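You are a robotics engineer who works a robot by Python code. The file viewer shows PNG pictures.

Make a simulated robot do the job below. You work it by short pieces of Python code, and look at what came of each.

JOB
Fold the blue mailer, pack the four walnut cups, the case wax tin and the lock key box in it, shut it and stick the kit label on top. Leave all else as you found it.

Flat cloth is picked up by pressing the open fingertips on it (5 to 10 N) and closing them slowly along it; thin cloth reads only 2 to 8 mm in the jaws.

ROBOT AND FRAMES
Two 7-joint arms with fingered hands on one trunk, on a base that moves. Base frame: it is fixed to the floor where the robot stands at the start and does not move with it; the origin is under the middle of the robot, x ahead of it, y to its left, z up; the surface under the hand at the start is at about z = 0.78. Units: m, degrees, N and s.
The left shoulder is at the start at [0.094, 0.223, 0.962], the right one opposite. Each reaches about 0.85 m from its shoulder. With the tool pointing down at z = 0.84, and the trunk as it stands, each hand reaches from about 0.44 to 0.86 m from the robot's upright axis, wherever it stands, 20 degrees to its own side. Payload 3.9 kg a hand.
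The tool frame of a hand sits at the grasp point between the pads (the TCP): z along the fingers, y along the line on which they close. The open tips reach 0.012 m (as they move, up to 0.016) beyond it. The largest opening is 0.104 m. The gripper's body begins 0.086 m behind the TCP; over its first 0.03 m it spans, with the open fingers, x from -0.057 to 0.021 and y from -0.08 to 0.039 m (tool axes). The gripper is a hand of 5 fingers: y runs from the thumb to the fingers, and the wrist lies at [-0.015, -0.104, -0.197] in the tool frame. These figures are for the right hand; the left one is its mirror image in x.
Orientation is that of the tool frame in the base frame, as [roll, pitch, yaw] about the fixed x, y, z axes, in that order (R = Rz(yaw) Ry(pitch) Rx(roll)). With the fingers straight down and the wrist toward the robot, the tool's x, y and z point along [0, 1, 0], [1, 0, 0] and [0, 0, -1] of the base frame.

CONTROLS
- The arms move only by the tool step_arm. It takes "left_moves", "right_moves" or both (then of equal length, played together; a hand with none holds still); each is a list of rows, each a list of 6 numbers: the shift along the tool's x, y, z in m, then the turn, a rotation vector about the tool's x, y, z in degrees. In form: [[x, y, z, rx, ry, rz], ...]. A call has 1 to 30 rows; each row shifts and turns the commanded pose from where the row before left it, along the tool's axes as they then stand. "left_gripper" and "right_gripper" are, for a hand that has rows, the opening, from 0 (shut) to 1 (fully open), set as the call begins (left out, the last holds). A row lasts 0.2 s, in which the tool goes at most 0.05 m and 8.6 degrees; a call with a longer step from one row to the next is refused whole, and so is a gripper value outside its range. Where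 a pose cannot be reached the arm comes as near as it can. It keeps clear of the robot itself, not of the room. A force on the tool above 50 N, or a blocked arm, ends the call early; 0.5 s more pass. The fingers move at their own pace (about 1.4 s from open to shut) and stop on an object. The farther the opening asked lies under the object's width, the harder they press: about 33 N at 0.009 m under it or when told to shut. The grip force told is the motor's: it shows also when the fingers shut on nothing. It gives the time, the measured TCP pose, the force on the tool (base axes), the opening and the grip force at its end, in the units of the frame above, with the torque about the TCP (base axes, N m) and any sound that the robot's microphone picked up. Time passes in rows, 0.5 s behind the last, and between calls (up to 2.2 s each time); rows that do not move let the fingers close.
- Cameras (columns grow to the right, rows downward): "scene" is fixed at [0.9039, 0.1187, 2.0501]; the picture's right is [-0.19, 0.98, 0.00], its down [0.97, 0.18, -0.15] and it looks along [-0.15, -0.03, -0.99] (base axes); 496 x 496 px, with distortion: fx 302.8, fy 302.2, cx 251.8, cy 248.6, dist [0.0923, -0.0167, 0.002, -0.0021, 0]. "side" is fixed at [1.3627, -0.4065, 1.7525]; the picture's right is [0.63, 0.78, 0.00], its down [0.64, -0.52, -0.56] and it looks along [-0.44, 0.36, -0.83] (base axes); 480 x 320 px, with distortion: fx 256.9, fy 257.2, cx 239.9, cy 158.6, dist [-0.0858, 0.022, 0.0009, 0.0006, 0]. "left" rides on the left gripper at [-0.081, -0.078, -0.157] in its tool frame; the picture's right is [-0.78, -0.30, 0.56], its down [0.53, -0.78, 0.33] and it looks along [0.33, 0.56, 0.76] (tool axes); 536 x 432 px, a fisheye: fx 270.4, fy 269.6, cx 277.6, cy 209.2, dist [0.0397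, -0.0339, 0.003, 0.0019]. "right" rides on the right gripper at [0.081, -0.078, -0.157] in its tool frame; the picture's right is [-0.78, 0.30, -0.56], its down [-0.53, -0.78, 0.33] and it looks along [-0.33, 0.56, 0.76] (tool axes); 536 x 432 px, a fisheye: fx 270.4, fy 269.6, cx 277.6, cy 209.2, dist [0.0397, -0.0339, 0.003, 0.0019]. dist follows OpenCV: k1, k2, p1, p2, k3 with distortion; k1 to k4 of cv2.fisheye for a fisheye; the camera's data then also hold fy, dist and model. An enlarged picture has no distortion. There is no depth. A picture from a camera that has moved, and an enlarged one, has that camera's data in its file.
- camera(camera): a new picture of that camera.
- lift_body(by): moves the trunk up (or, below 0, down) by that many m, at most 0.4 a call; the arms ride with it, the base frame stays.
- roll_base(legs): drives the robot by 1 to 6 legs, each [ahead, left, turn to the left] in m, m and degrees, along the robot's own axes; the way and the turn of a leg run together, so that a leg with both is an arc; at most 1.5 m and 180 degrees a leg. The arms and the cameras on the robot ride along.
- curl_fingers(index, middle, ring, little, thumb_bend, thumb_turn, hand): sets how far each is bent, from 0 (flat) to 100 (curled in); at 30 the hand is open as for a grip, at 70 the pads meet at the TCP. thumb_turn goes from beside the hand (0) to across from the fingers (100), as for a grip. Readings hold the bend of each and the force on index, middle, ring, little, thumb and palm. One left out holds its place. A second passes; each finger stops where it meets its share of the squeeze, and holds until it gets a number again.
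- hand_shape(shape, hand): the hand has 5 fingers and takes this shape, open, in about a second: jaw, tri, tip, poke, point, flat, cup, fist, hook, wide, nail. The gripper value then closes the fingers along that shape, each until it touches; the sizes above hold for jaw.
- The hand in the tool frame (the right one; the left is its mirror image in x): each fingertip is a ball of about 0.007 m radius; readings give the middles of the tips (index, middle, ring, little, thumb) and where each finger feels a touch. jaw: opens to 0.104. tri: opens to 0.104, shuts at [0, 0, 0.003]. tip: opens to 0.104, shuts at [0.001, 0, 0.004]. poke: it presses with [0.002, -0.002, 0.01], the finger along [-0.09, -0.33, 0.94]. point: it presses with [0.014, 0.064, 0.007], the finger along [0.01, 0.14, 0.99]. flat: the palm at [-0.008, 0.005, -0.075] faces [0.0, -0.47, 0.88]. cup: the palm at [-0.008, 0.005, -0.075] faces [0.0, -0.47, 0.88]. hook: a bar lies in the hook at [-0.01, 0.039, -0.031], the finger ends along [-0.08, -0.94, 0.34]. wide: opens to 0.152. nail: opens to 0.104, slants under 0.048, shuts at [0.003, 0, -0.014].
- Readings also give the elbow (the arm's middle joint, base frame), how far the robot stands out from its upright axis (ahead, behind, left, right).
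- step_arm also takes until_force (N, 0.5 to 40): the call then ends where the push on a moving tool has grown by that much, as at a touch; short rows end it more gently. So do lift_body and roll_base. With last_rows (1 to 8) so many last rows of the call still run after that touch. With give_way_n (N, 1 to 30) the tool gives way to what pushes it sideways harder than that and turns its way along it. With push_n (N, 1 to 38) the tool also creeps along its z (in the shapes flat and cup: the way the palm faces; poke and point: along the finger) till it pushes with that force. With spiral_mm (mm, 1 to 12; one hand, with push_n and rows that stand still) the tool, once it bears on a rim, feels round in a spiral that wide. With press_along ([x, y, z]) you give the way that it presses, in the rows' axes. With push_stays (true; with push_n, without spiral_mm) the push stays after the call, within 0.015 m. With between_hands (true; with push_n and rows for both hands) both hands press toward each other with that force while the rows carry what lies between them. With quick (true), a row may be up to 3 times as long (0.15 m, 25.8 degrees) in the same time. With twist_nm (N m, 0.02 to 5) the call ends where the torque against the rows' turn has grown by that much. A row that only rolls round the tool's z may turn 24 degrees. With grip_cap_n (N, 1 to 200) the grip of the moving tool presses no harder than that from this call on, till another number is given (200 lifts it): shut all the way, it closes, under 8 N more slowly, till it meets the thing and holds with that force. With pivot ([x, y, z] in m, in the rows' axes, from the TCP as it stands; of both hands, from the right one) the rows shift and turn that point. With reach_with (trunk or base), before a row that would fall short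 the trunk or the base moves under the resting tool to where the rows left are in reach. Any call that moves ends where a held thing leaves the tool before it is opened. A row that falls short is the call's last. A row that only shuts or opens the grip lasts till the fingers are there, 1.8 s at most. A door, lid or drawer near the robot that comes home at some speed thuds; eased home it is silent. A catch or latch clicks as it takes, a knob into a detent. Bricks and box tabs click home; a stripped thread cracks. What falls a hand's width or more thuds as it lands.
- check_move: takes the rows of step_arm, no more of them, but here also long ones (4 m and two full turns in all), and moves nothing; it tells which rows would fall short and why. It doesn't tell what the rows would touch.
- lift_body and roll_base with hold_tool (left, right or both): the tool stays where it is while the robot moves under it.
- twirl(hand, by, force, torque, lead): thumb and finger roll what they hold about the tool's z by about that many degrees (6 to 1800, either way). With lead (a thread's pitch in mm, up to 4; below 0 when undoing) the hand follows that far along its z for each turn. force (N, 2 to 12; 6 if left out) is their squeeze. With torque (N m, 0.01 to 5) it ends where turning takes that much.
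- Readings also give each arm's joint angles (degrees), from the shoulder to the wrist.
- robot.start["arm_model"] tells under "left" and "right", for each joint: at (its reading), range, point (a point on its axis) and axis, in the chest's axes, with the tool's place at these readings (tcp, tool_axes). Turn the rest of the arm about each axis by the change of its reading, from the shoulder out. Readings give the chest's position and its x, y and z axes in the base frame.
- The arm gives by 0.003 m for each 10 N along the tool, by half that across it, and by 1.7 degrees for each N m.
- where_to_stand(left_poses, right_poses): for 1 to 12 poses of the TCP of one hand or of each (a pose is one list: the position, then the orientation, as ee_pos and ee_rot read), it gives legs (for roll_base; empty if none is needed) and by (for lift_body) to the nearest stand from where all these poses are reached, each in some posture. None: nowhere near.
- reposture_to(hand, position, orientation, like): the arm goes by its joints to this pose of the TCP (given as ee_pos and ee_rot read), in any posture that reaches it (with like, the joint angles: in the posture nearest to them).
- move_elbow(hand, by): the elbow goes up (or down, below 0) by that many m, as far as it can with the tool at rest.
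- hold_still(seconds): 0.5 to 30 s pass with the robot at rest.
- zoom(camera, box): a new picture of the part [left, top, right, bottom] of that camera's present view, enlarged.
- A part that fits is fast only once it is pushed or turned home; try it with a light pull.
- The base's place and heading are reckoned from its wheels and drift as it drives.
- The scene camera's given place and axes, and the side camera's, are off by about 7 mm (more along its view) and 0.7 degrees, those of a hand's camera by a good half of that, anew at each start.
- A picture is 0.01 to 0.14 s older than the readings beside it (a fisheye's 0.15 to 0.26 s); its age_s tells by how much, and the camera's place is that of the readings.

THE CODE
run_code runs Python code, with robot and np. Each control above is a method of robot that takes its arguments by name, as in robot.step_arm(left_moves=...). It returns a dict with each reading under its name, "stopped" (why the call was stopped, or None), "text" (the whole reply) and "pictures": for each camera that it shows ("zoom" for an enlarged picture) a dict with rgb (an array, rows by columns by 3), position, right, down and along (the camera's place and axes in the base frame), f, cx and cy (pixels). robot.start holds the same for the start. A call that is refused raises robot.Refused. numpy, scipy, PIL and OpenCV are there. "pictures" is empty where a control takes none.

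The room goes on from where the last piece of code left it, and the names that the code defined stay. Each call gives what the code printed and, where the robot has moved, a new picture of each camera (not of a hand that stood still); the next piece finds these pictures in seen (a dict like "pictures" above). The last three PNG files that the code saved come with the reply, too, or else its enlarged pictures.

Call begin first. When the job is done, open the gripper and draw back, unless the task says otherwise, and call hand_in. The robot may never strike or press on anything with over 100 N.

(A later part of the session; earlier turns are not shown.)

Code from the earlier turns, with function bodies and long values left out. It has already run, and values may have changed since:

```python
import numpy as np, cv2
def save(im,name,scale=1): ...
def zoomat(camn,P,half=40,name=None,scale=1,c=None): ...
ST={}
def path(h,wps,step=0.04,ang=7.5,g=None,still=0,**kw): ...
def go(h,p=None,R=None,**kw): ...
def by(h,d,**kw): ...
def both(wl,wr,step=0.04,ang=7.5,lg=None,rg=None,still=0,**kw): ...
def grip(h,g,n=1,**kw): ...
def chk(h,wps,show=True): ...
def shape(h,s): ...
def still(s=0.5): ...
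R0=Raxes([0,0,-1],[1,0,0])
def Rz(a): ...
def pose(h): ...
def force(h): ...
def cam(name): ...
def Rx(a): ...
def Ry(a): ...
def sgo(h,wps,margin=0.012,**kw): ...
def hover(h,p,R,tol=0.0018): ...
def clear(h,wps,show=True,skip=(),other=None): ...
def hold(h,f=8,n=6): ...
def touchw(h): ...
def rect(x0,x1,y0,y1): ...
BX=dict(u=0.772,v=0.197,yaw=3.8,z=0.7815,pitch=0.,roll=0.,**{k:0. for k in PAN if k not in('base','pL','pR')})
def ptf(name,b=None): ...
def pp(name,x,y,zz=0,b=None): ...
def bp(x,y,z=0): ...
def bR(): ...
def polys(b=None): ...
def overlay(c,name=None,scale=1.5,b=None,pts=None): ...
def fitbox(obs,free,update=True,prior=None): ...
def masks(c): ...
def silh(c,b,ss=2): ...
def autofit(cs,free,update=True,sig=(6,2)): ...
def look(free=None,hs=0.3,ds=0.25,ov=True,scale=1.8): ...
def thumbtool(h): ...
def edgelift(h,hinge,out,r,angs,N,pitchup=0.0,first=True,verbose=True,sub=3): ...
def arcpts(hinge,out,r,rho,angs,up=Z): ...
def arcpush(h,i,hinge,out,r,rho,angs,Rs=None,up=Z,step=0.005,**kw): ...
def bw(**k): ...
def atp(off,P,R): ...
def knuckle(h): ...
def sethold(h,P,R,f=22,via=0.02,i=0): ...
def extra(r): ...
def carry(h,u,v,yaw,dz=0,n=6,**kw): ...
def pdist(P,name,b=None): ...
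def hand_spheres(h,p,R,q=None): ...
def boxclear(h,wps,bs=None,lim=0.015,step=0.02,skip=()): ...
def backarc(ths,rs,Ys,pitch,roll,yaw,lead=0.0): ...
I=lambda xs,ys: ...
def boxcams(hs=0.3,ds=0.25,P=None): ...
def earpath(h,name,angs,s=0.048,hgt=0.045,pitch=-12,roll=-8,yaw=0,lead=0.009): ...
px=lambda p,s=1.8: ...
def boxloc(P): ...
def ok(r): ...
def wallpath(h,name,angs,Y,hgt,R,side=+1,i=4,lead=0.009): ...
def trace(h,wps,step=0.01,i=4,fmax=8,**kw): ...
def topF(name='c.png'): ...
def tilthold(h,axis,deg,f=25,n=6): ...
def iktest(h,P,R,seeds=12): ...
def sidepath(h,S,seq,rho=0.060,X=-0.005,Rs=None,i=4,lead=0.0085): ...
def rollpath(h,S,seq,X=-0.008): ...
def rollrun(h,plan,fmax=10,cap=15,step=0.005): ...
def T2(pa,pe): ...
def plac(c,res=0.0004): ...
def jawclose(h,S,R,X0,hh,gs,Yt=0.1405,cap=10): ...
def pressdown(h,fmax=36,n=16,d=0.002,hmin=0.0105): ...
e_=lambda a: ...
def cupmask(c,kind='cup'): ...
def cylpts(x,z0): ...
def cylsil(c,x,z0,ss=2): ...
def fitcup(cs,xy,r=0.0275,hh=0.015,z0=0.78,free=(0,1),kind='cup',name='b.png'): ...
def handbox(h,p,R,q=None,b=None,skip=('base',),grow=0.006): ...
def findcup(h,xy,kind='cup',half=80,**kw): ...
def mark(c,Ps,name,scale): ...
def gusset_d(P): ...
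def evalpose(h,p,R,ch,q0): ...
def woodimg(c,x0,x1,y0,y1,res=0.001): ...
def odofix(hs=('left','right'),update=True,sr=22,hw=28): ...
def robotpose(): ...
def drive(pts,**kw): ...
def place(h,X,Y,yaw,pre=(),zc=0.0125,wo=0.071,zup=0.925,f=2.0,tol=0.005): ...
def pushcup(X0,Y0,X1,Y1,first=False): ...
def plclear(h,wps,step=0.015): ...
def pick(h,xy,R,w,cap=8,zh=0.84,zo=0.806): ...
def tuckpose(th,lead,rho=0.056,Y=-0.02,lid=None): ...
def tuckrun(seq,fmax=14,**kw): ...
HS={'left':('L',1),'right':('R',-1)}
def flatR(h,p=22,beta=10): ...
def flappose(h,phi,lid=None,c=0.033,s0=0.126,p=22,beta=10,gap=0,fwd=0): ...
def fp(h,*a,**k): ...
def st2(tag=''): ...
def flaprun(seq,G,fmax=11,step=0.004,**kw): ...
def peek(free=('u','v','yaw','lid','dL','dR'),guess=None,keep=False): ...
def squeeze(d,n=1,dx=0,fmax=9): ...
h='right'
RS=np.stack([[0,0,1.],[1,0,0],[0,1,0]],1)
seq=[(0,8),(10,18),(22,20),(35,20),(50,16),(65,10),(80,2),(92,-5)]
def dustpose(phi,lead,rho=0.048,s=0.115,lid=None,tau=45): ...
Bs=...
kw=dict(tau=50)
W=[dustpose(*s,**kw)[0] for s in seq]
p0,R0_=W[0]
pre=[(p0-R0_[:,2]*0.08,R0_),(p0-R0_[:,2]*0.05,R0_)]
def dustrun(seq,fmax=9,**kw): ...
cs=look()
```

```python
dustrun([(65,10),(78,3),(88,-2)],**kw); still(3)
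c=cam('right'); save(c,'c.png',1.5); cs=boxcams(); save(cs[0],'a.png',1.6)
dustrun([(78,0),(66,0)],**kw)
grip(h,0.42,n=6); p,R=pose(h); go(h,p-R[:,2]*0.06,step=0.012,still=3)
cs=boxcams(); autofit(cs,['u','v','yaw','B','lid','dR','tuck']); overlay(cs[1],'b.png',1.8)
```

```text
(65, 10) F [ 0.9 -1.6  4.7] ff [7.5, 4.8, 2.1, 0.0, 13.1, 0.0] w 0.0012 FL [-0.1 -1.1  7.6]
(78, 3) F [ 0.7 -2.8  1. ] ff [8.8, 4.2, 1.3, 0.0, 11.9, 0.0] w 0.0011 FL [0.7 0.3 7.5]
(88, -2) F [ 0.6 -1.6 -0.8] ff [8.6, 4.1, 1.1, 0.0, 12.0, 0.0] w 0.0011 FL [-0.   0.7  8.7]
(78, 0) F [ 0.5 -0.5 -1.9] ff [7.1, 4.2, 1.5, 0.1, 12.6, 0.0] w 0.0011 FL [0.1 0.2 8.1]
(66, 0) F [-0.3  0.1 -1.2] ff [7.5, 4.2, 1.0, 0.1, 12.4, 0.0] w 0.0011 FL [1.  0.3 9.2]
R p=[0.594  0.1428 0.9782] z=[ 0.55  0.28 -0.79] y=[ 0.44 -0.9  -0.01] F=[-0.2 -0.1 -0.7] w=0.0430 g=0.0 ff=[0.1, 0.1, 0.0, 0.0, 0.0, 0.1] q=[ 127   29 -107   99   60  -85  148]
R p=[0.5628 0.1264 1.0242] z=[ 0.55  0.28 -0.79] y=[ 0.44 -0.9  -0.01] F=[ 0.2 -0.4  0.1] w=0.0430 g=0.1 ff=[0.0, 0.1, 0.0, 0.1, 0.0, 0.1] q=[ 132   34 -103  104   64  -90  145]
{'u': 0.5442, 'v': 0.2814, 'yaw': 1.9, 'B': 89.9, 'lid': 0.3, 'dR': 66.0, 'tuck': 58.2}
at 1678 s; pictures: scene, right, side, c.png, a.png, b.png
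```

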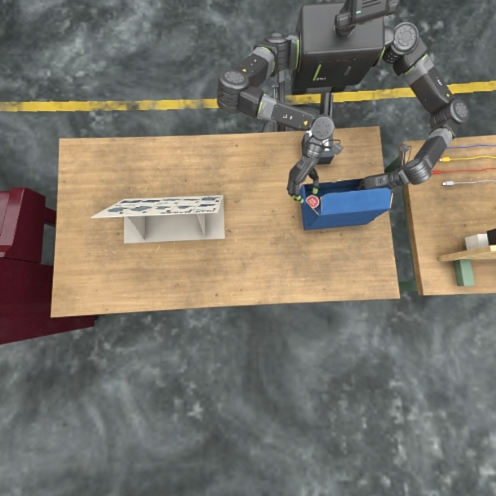

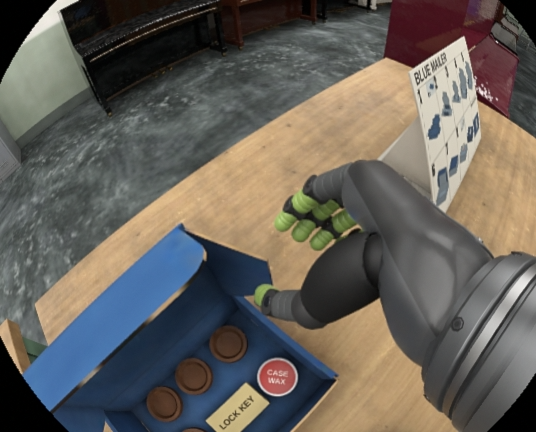

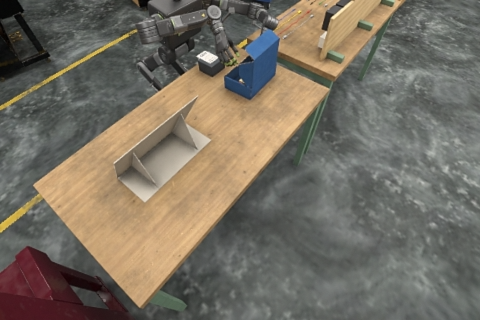

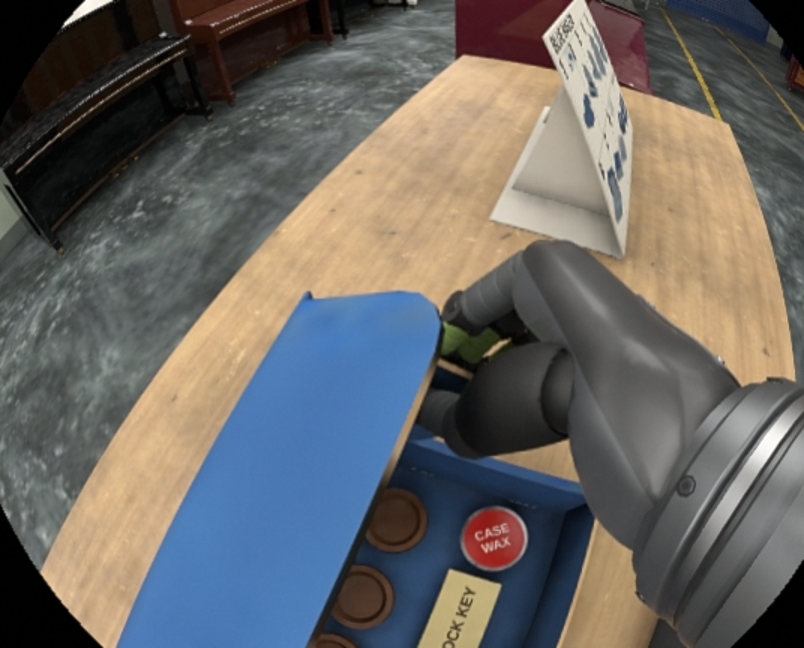

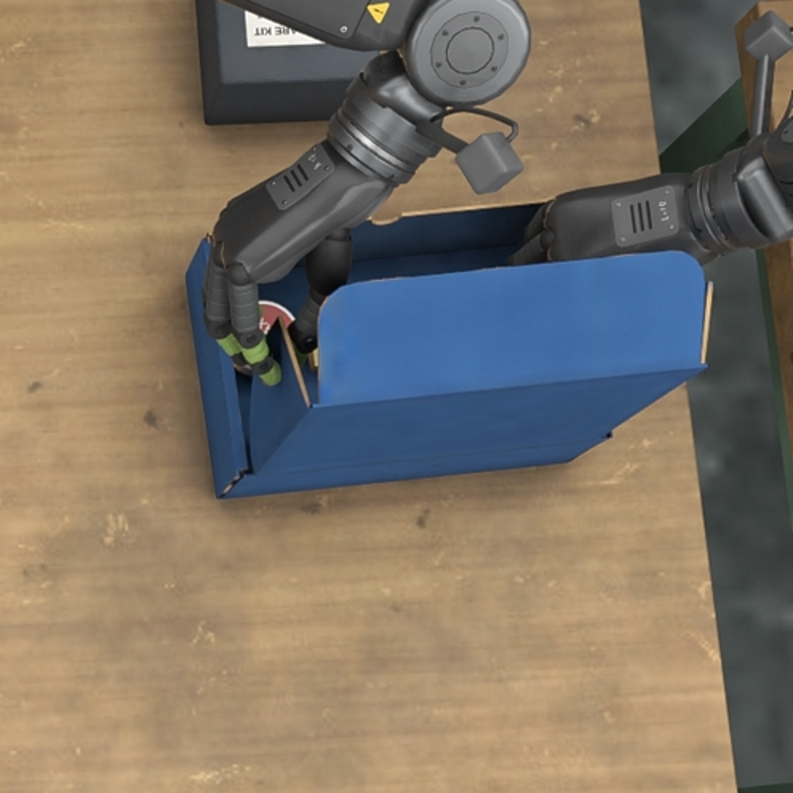

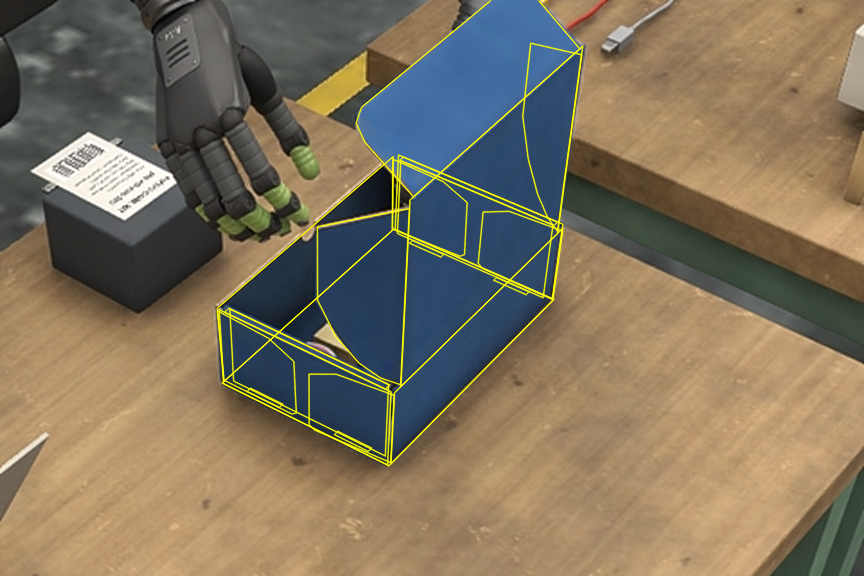

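```python
by('left',[0,0,0.002],step=0.001,quiet=True); grip('left',0.32,n=6,quiet=True); by('left',[0,0,0.06],step=0.012,quiet=True)
w=[(bp(-0.10,0.24,0.20),bR()@Rz(-60)@Ry(-10)@R0)]; boxclear('left',w); sgo('left',w,step=0.03,still=1)
w=[(bp(-0.10,-0.24,0.22),bR()@Rz(30)@Ry(-20)@R0)]; boxclear('right',w); sgo('right',w,step=0.03,still=1)
shape('left','flat'); shape('right','flat'); still(0.5)
cs=look(['u','v','yaw','B','lid','tuck','dL','dR'])
src='''
def clamppose(h,lam,gap=0,s=0.113,r=0.003,p0=63,dz=0,beta=0):
    S,sy=HS[h]; b=bw(lid=90+lam-BX['B'],**{'d'+S:90}); R=flatR(h,p0-lam,beta)
    P=pp('lid',0.164+s,sy*(0.1215+0.0085+gap),r,b)+[0,0,dz]
    tp=np.array([sy*0.011,0.1065,-0.0188])
    return P-R@tp,R
'''
open('lib10.py','a').write(src); exec(src)
lam0=BX['B']+BX['lid']-90; print(lam0)
PL={}
for h in('left','right'):
    p,R=clamppose(h,lam0,gap=0.045)
    PL[h]=[(p+bR()@np.array([-0.06,HS[h][1]*0.02,0.02]),R),(p,R)]
    rest=[clamppose(h,l) for l in(lam0,15,30,45,55)]
    clear(h,PL[h]+rest); chk(h,PL[h]+rest); boxclear(h,PL[h],lim=0.02)
    print(boxloc(rest[0][0]+np.array(ST[h+'_fingertips'])@rest[0][1].T), boxloc(rest[-1][0]+np.array(ST[h+'_fingertips'])@rest[-1][1].T))
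```

```text
left box {}
left clear {} ik err 0.000 0.0 [ 87.  67. -48. 107. 107. -74. -17.]
L p=[0.438  0.5169 0.9783] z=[ 0.09 -0.15 -0.99] y=[ 0.52 -0.84  0.17] F=[ 0.3  0.2 -0.3] w=0.0332 g=0.1 ff=[0.1, 0.1, 0.0, 0.0, 0.0, 0.0] q=[ 87  67 -48 108 107 -74 -17]
right box {}
right clear {} ik err 0.000 0.0 [ 141.   75. -111.  120.   92.  -45.   18.]
R p=[0.4526 0.037  1.0022] z=[ 0.29  0.19 -0.94] y=[0.79 0.5  0.35] F=[ 0.3 -0.2 -0.3] w=0.0430 g=0.0 ff=[0.0, 0.1, 0.0, 0.1, 0.0, 0.0] q=[ 137   76 -106  121   92  -46   18]
{'u': 0.5443, 'v': 0.2816, 'yaw': 2.1, 'B': 90.0, 'lid': -0.0, 'tuck': 57.0, 'dL': 65.8, 'dR': 66.0}
-0.060067490922349975
left clear {} ik err 0.000 0.0 [ 69.  55. -75. 138.  -8. -59. 172.]
every row is in reach
left fingertips at the last pose, as now bent (base frame): [[0.423, 0.516, 0.945], [0.431, 0.519, 0.921], [0.419, 0.515, 0.902], [0.392, 0.506, 0.883], [0.384, 0.507, 0.979]]
left box {'dL:tip': (0.015, 1)}
[[0.1001 0.1304 0.2102]
 [0.0838 0.1309 0.1899]
 [0.0613 0.1296 0.1896]
 [0.031  0.1278 0.2018]
 [0.1047 0.1316 0.263 ]] [[-0.0151  0.1304  0.1627]
 [-0.0077  0.1309  0.1378]
 [-0.0204  0.1296  0.1191]
 [-0.0478  0.1278  0.1013]
 [-0.0557  0.1316  0.1967]]
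right clear {} ik err 0.000 0.0 [ 72.  55. -76. 135.  -6. -51. 172.]
every row is in reach
right fingertips at the last pose, as now bent (base frame): [[0.488, 0.264, 0.941], [0.495, 0.265, 0.917], [0.483, 0.262, 0.898], [0.457, 0.254, 0.88], [0.449, 0.252, 0.976]]
right box {'dR:tip': (0.017, 1)}
[[ 0.0992 -0.1295  0.2092]
 [ 0.0848 -0.1295  0.1897]
 [ 0.0614 -0.13    0.1893]
 [ 0.0312 -0.1302  0.2005]
 [ 0.1051 -0.1314  0.2628]] [[-0.0147 -0.1295  0.1615]
 [-0.007  -0.1295  0.1385]
 [-0.0201 -0.13    0.119 ]
 [-0.0466 -0.1302  0.1007]
 [-0.0553 -0.1314  0.197 ]]
at 1690 s; pictures: scene, right, left, side, a.png, b.png
```

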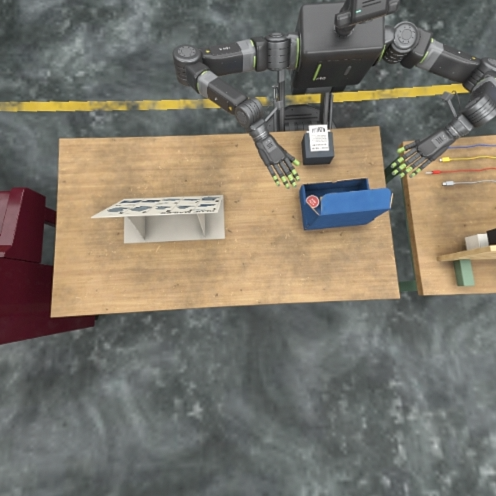

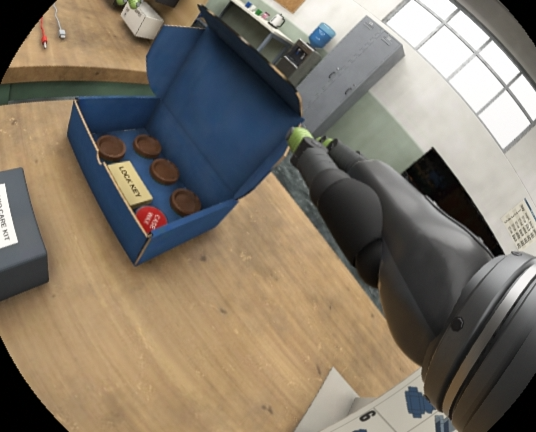

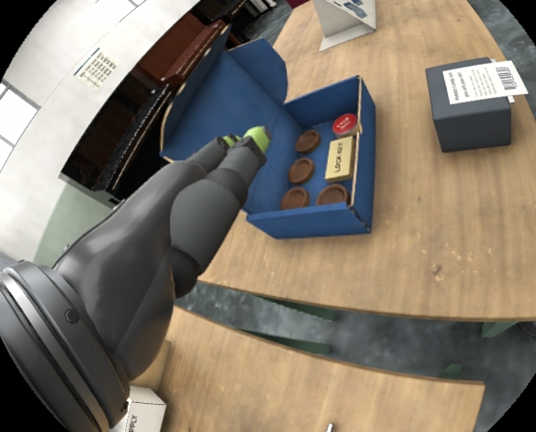

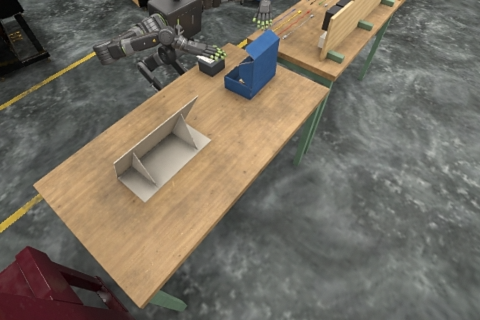

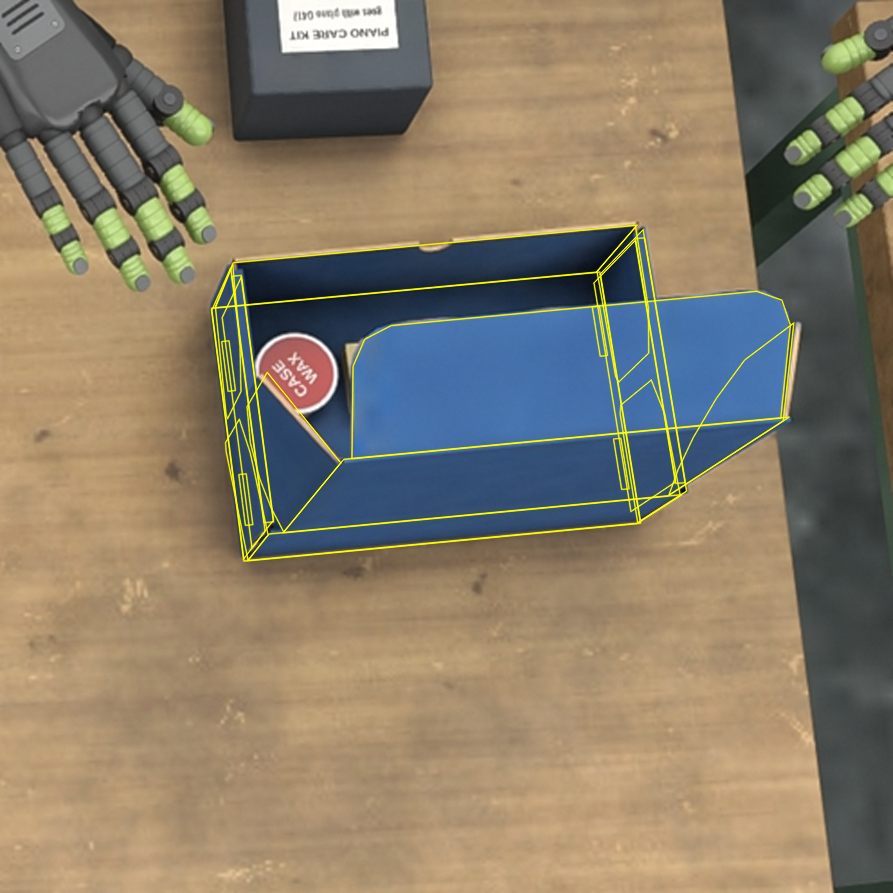

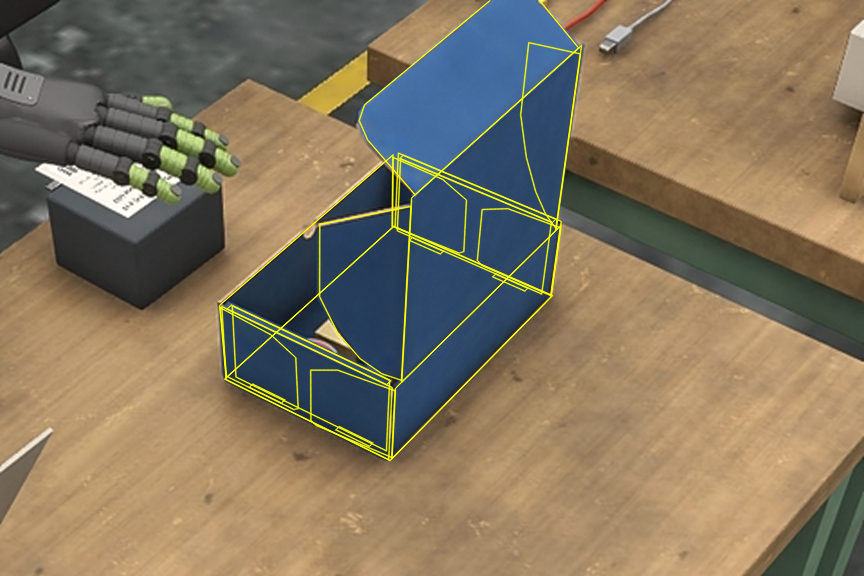

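```python
CK=dict(p0=70,s=0.108)
PL={}
for h in('left','right'):
    p,R=clamppose(h,-3,gap=0.045,**CK)
    PL[h]=[(p+bR()@np.array([-0.06,HS[h][1]*0.02,0.02]),R),(p,R)]
    rest=[clamppose(h,l,**CK) for l in(-3,15,30,45)]
    m=clear(h,PL[h]+rest); boxclear(h,PL[h],lim=0.02); assert m>0.02
ok(both(PL['left'][:1],PL['right'][:1],step=0.035,still=1,quiet=True))
ok(both(PL['left'][1:],PL['right'][1:],step=0.02,still=2,quiet=True)); both(PL['left'][1:],PL['right'][1:],still=2)
def clamprun(seq,G=None,fmax=16,step=0.004,ang=2.5,still_=1):
    for lam,gap,dz in seq:
        r=both(*[[clamppose(h,lam,gap=gap+(G[h] if G else 0),dz=dz,**CK)] for h in('left','right')],step=step,ang=ang,still=still_,quiet=True); st2(str((lam,gap)))
        if r['stopped'] or max(np.linalg.norm(force(h)) for h in HS)>fmax: print('HALT'); return False
    return True
clamprun([(-3,0.028,0),(-3,0.02,0),(-3,0.012,0),(-3,0.006,0)])
B1=peek(guess=dict(dL=84,dR=84),free=('u','v','yaw','lid'))
```

```text
left clear {} ik err 0.000 0.0 [ 87.  53. -72. 133.  31. -62. 165.]
left box {'dL:tip': (0.018, 1)}
right clear {} ik err 0.000 0.0 [105.  54. -93. 130.  31. -50. 172.]
right box {}
L p=[0.6167 0.3925 1.0484] z=[ 0.16 -0.88 -0.45] y=[ 0.24  0.48 -0.84] F=[ 0.5 -0.  -0.1] w=0.0961 g=0.1 ff=[0.1, 0.1, 0.1, 0.0, 0.1, 0.0] q=[108  30 -65  63  93 -90 124]
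R p=[0.6243 0.1753 1.0495] z=[ 0.1   0.89 -0.45] y=[ 0.28 -0.46 -0.84] F=[-0.1  0.2  0.7] w=0.0001 g=0.0 ff=[0.0, 0.1, 0.1, 0.1, 0.0, 0.0] q=[ 128   26 -109   56  130  -73  110]
(-3, 0.028) L [0.0886 0.1581 0.1861] [ 0.2  0.3 -0.3] [0.1, 0.1, 0.0, 0.0, 0.0, 0.0] | R [ 0.0899 -0.157   0.1847] [-0.5  0.5  0.1] [0.1, 0.1, 0.1, 0.2, 0.0, 0.1]
(-3, 0.02) L [0.0909 0.1524 0.1845] [ 0.4 -0.1 -0.8] [0.0, 0.0, 0.0, 0.2, 0.0, 0.0] | R [ 0.091  -0.1515  0.1836] [ 0.8 -0.1 -0.2] [0.0, 0.1, 0.0, 0.5, 0.0, 0.0]
(-3, 0.012) L [0.0885 0.1418 0.1876] [0.6 0.8 1. ] [0.0, 0.0, 0.0, 0.7, 0.0, 0.0] | R [ 0.091  -0.1403  0.1868] [ 0.8 -1.3  0.3] [0.1, 0.0, 0.0, 1.1, 0.0, 0.0]
(-3, 0.006) L [0.0898 0.1373 0.1846] [-0.1  0.8  0.4] [0.0, 0.0, 0.1, 0.5, 0.0, 0.0] | R [ 0.0907 -0.1372  0.1838] [-0.1 -0.3 -1.1] [0.0, 0.0, 0.1, 1.0, 0.0, 0.0]
{'u': 0.5443, 'v': 0.2821, 'yaw': 2.2, 'lid': -0.6}
at 1703 s; pictures: scene, right, left, side, a.png, b.png
```

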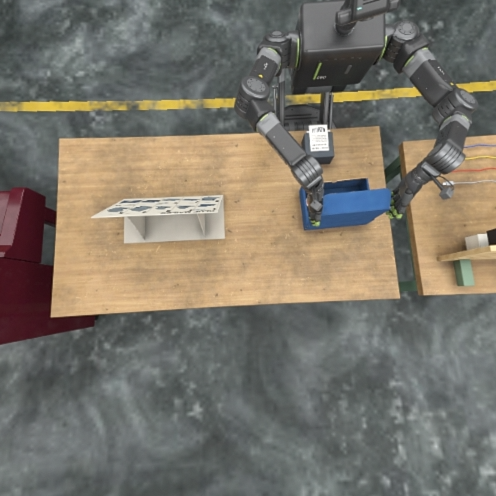

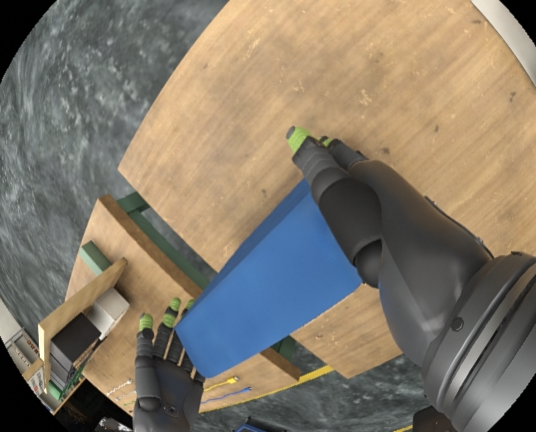

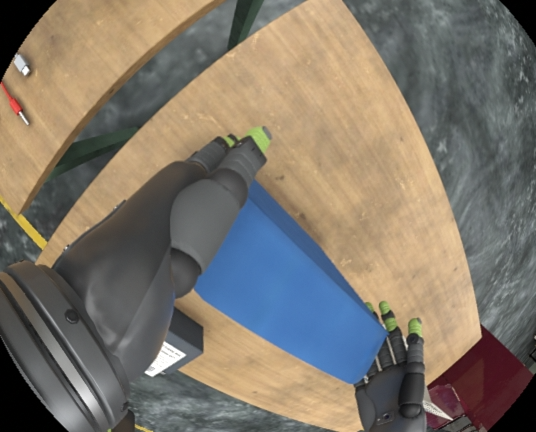

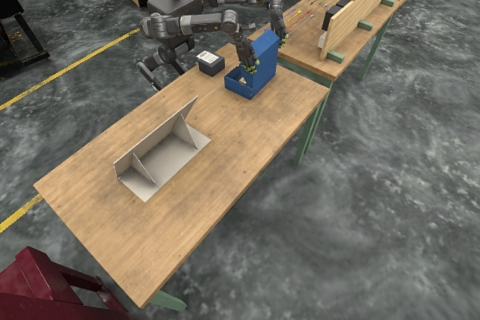

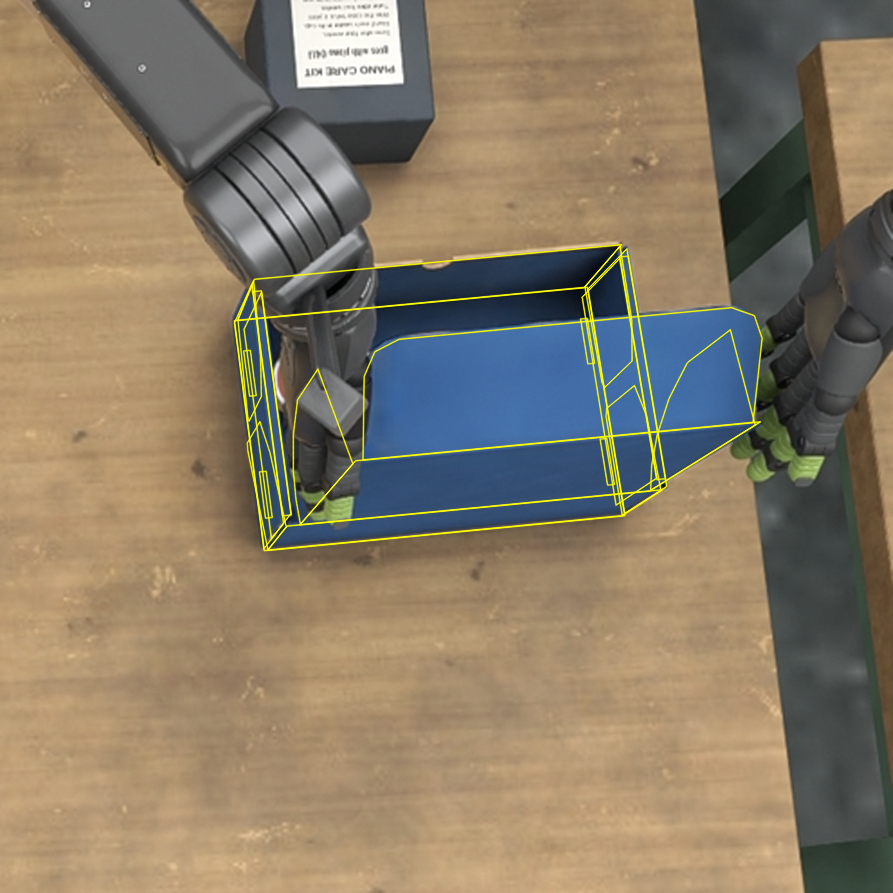

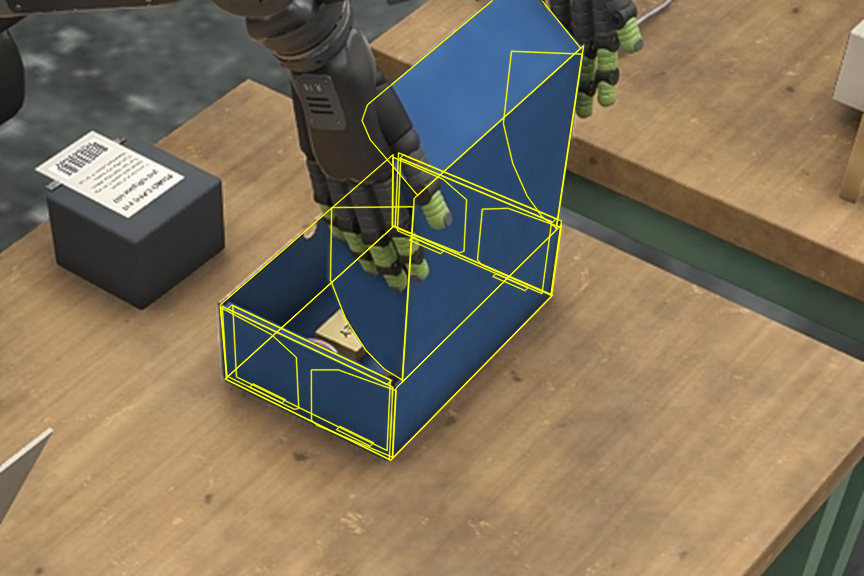

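```python
clamprun([(-0.5,0.004,0),(-0.5,0.001,0),(-0.5,-0.001,0),(-0.5,-0.003,0)],step=0.002,still_=2)
print(touchw('left'),touchw('right'))
```

```text
(-0.5, 0.004) L [0.0857 0.1351 0.1843] [-0.1  1.7  0.3] [0.0, 0.1, 0.0, 1.2, 0.1, 0.0] | R [ 0.0858 -0.1328  0.1847] [-0.6 -2.  -1.1] [0.0, 0.0, 0.1, 1.4, 0.0, 0.0]
(-0.5, 0.001) L [0.0842 0.1341 0.1871] [-0.7  1.4 -0.2] [0.0, 0.0, 1.0, 0.7, 0.0, 0.1] | R [ 0.0855 -0.1298  0.1844] [ 0.1 -0.9  1.1] [0.0, 0.1, 0.0, 0.9, 0.0, 0.0]
(-0.5, -0.001) L [0.0856 0.1312 0.1816] [-0.2  3.2  0.9] [0.1, 0.5, 1.0, 0.4, 0.0, 0.1] | R [ 0.0852 -0.1301  0.1851] [ 0.1 -0.9 -0.3] [0.1, 0.1, 0.0, 1.6, 0.1, 0.0]
(-0.5, -0.003) L [0.087  0.1277 0.1858] [ 0.1  3.9 -1.1] [0.0, 1.6, 1.9, 0.6, 0.0, 0.0] | R [ 0.0864 -0.1308  0.1852] [-0.  -4.  -0.6] [0.0, 0.9, 2.5, 0.0, 0.0, 0.1]
[None, array([0.6243, 0.4071, 0.9668]), array([0.6017, 0.4062, 0.9688]), array([0.5726, 0.4038, 0.9852]), None] [None, array([0.6331, 0.1598, 0.9661]), array([0.6116, 0.1613, 0.9685]), None, None]
at 1710 s; pictures: scene, right, left, side
```

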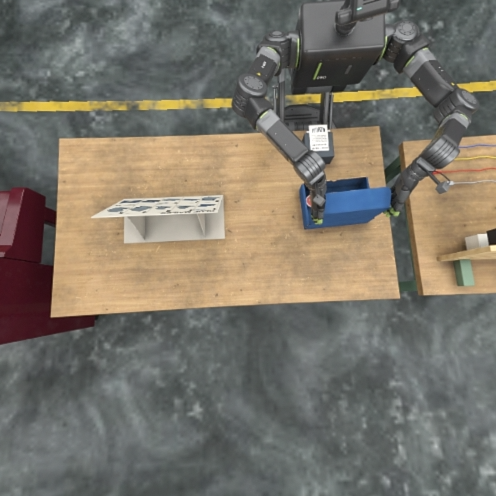

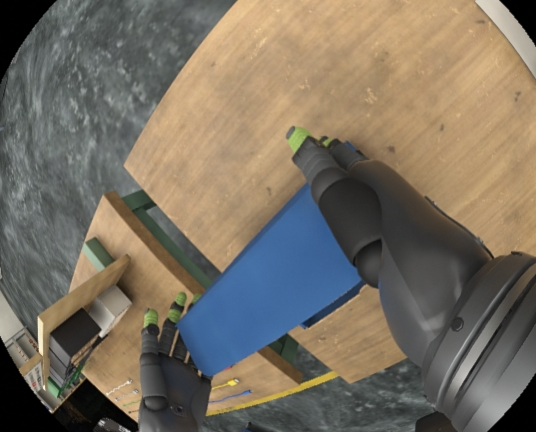

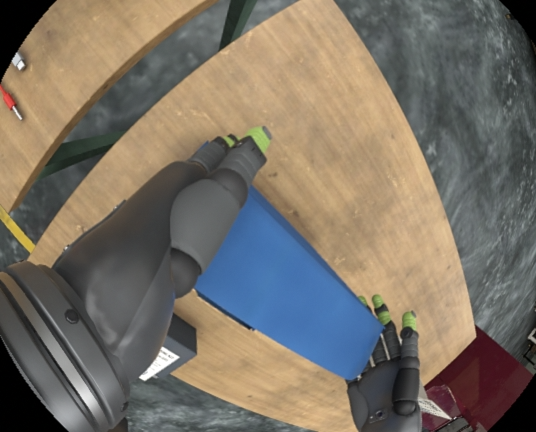

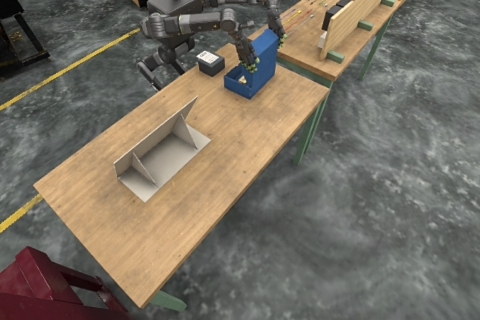

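```python
CK['beta']=3
clamprun([(-0.5,-0.005,0),(-0.5,-0.0065,0)],step=0.002,still_=2)
clamprun([(4,-0.0065,-0.001),(9,-0.0065,-0.0015),(14,-0.0065,-0.0015),(18,-0.0065,-0.0015)],step=0.004)
B1=peek(guess=dict(dL=91,dR=91,lid=18),free=('u','v','yaw','B','lid'))
```

```text
(-0.5, -0.005) L [0.0858 0.1272 0.1838] [ 0.9  5.  -1.9] [0.0, 2.2, 1.9, 0.2, 0.1, 0.0] | R [ 0.0873 -0.1284  0.1845] [ 0.7 -4.7  1.3] [0.1, 2.9, 1.3, 0.9, 0.0, 0.1]
(-0.5, -0.0065) L [0.0871 0.1267 0.184 ] [ 0.   6.  -1.1] [0.0, 3.1, 3.8, 0.1, 0.0, 0.1] | R [ 0.0862 -0.1272  0.1859] [ 0.8 -6.7  0.1] [0.1, 4.2, 2.1, 0.1, 0.0, 0.0]
(4, -0.0065) L [0.0788 0.1274 0.1836] [-0.1  8.5 -0.4] [0.0, 4.8, 4.1, 0.0, 0.1, 0.0] | R [ 0.0784 -0.1246  0.1848] [-0.8 -8.5  2.4] [0.0, 5.2, 3.0, 0.0, 0.0, 0.0]
(9, -0.0065) L [0.0683 0.1255 0.1825] [-0.3  9.2  2.2] [0.0, 5.8, 4.5, 0.0, 0.1, 0.0] | R [ 0.0682 -0.1229  0.1812] [ 1.6 -8.4  3.9] [0.0, 4.5, 4.3, 0.1, 0.0, 0.1]
(14, -0.0065) L [0.0593 0.1245 0.181 ] [0.9 9.8 2.3] [0.0, 6.2, 3.9, 0.1, 0.0, 0.0] | R [ 0.0574 -0.1236  0.1787] [-0.6 -7.2  2.7] [0.1, 4.2, 4.3, 0.0, 0.0, 0.0]
(18, -0.0065) L [0.0532 0.1237 0.1779] [0.5 8.8 3.5] [0.0, 5.9, 4.2, 0.1, 0.0, 0.1] | R [ 0.0521 -0.1229  0.1762] [-0.2 -6.4  0.9] [0.0, 4.3, 4.0, 0.1, 0.0, 0.0]
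{'u': 0.5359, 'v': 0.2843, 'yaw': 2.4, 'B': 92.8, 'lid': 14.6}
at 1719 s; pictures: scene, right, left, side, a.png, b.png
```

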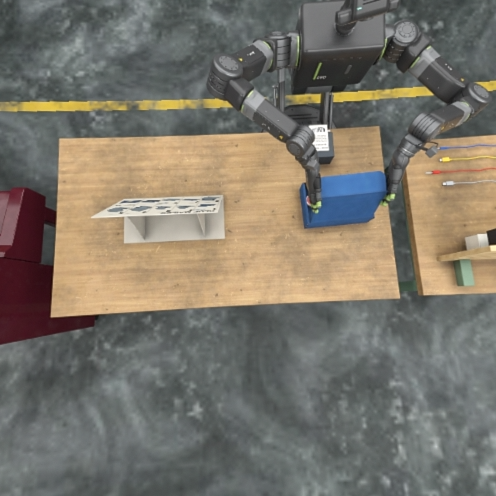

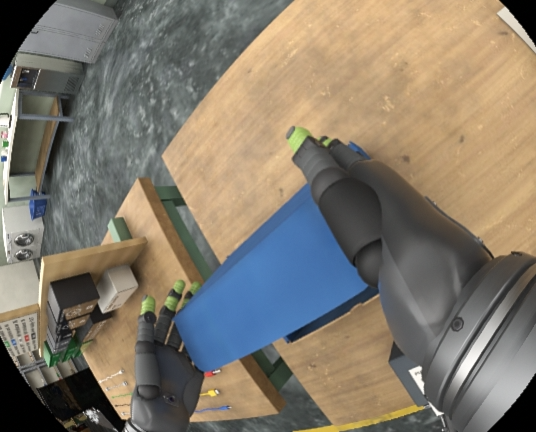

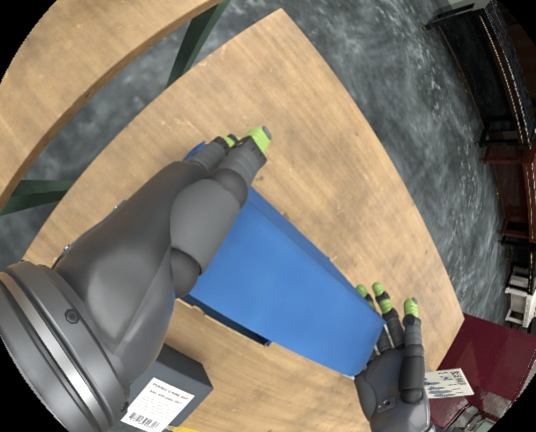

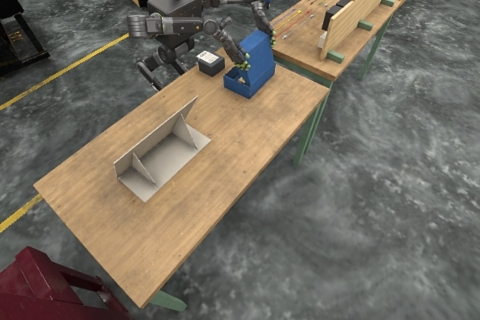

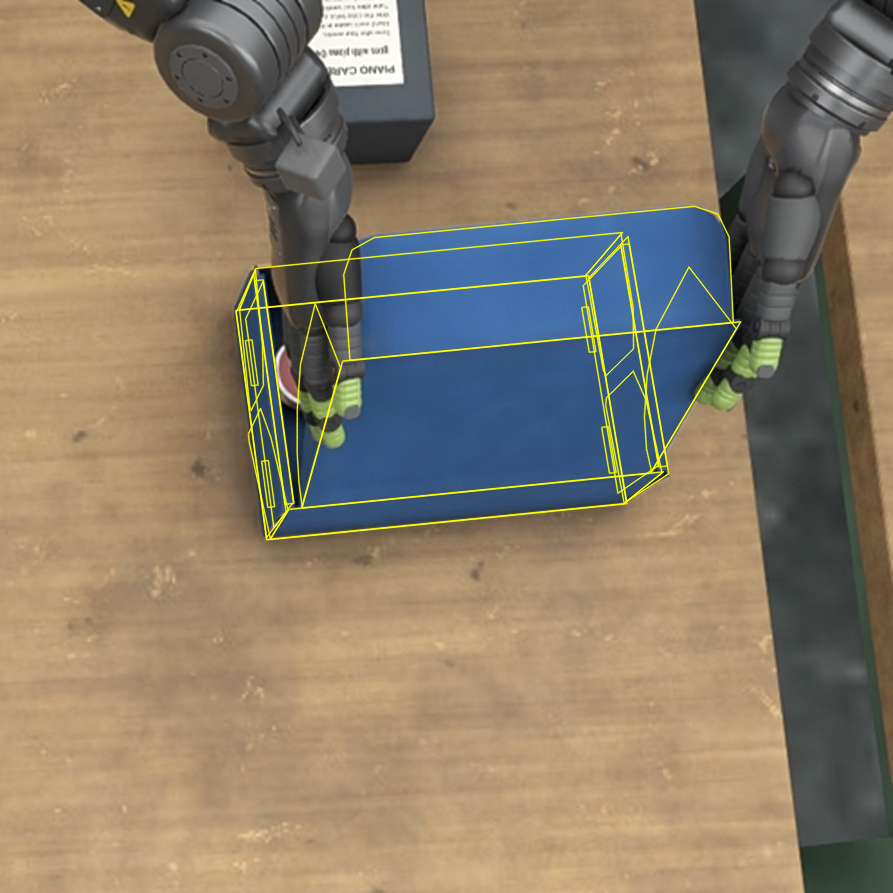

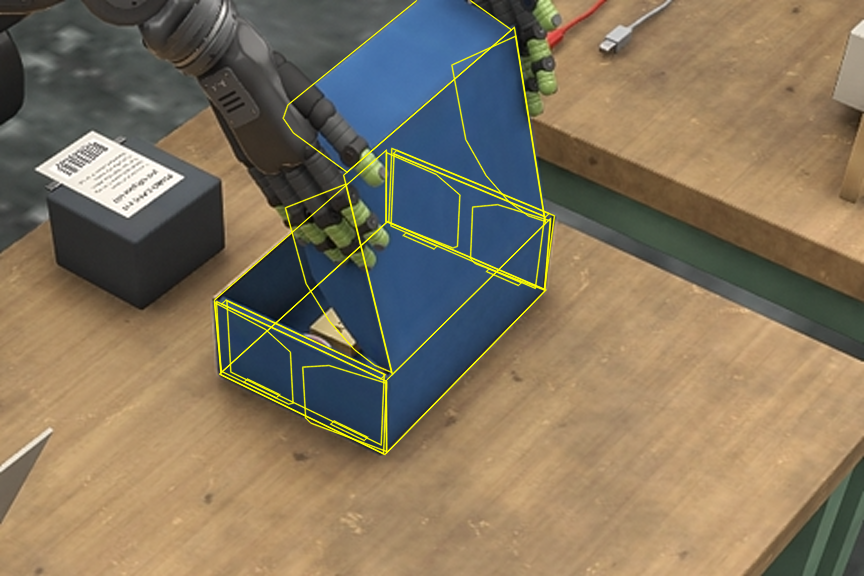

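```python
b=dict(B1); P=pp('dR',0.22,-0.16,0,b)
z2=zoomat('side',P,22); save(z2,'a.png',1.8); overlay(z2,'b.png',1.8,b=b)
z1=zoomat('scene',P,24); save(z1,'c.png',1.4)
R_,t_=ptf('lid',b)
for h in HS: print([((np.array(p)-t_)@R_-[0.164,0,0]).round(4) for p in touchw(h) if p is not None])
```

```text
[array([ 0.1079,  0.1191, -0.0035]), array([0.1046, 0.1166, 0.0151])]
[array([ 0.1056, -0.1247, -0.0015]), array([ 0.1046, -0.1235,  0.0163])]
at 1719 s; pictures: a.png, b.png, c.png
```

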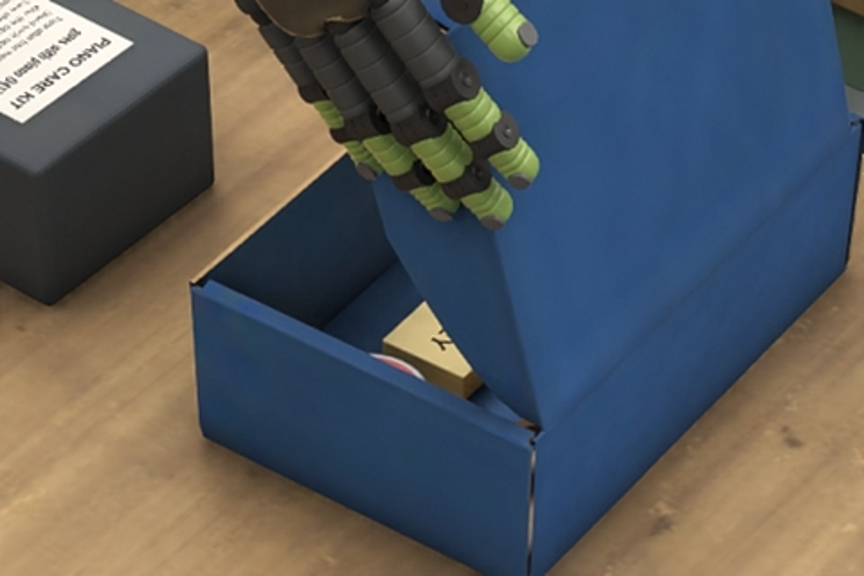

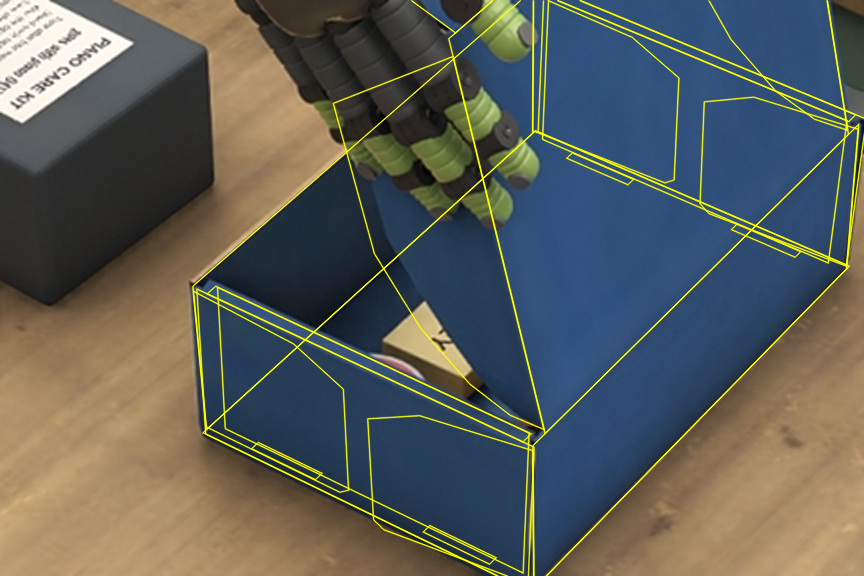

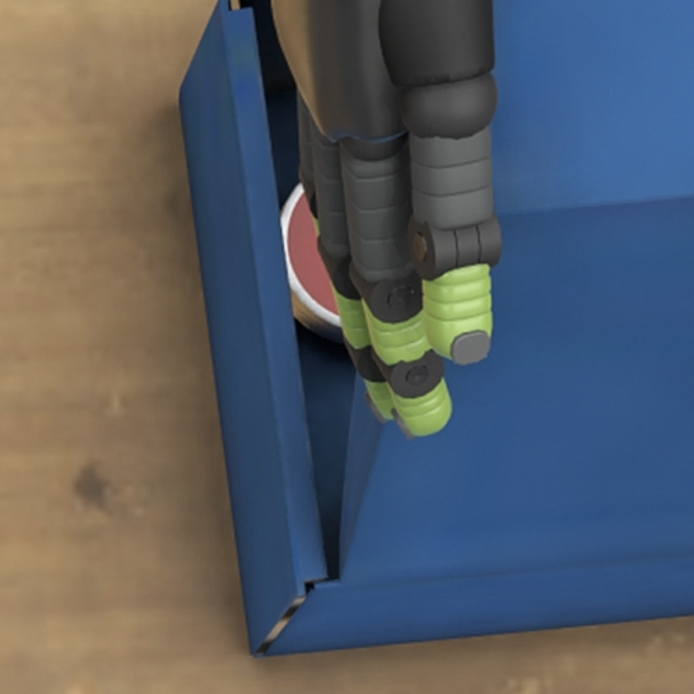

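```python
CK['beta']=7
clamprun([(23,-0.006,-0.001),(29,-0.006,-0.001),(35,-0.006,-0.0005),(41,-0.006,0),(46,-0.006,0)],step=0.004)
B1=peek(guess=dict(dL=95,dR=95,lid=46),free=('u','v','yaw','B','lid'))
```

```text
(23, -0.006) L [0.0419 0.1204 0.1731] [1.  7.8 3.5] [0.0, 6.4, 2.7, 0.0, 0.1, 0.0] | R [ 0.0413 -0.1214  0.1729] [-0.5 -4.8  0.9] [0.1, 3.1, 3.4, 0.1, 0.0, 0.0]
(29, -0.006) L [0.0327 0.1215 0.168 ] [1.6 7.5 2.6] [0.0, 4.6, 3.8, 0.1, 0.0, 0.1] | R [ 0.0309 -0.1235  0.168 ] [-0.5 -5.8  1.3] [0.1, 2.5, 3.4, 0.0, 0.1, 0.0]
(35, -0.006) L [0.0242 0.1223 0.1639] [0.7 3.1 1.8] [0.0, 2.6, 3.6, 0.0, 0.1, 0.0] | R [ 0.0241 -0.123   0.1634] [-1.8 -4.3  2.2] [0.2, 1.2, 4.1, 0.0, 0.0, 0.1]
(41, -0.006) L [0.013  0.1267 0.1542] [-0.1  4.7  2.2] [0.0, 1.8, 2.5, 0.1, 0.0, 0.1] | R [ 0.0148 -0.1274  0.1566] [-0.1 -6.   2.1] [0.0, 4.1, 2.1, 0.0, 0.0, 0.0]
(46, -0.006) L [0.0092 0.1236 0.1479] [0.5 5.4 1.5] [0.0, 4.8, 1.4, 0.1, 0.0, 0.0] | R [ 0.0101 -0.1269  0.1496] [ 1.4 -4.2  1.4] [0.1, 2.1, 2.5, 0.0, 0.1, 0.0]
{'u': 0.5249, 'v': 0.2819, 'yaw': 2.9, 'B': 90.4, 'lid': 42.9}
at 1729 s; pictures: scene, right, left, side, a.png, b.png
```

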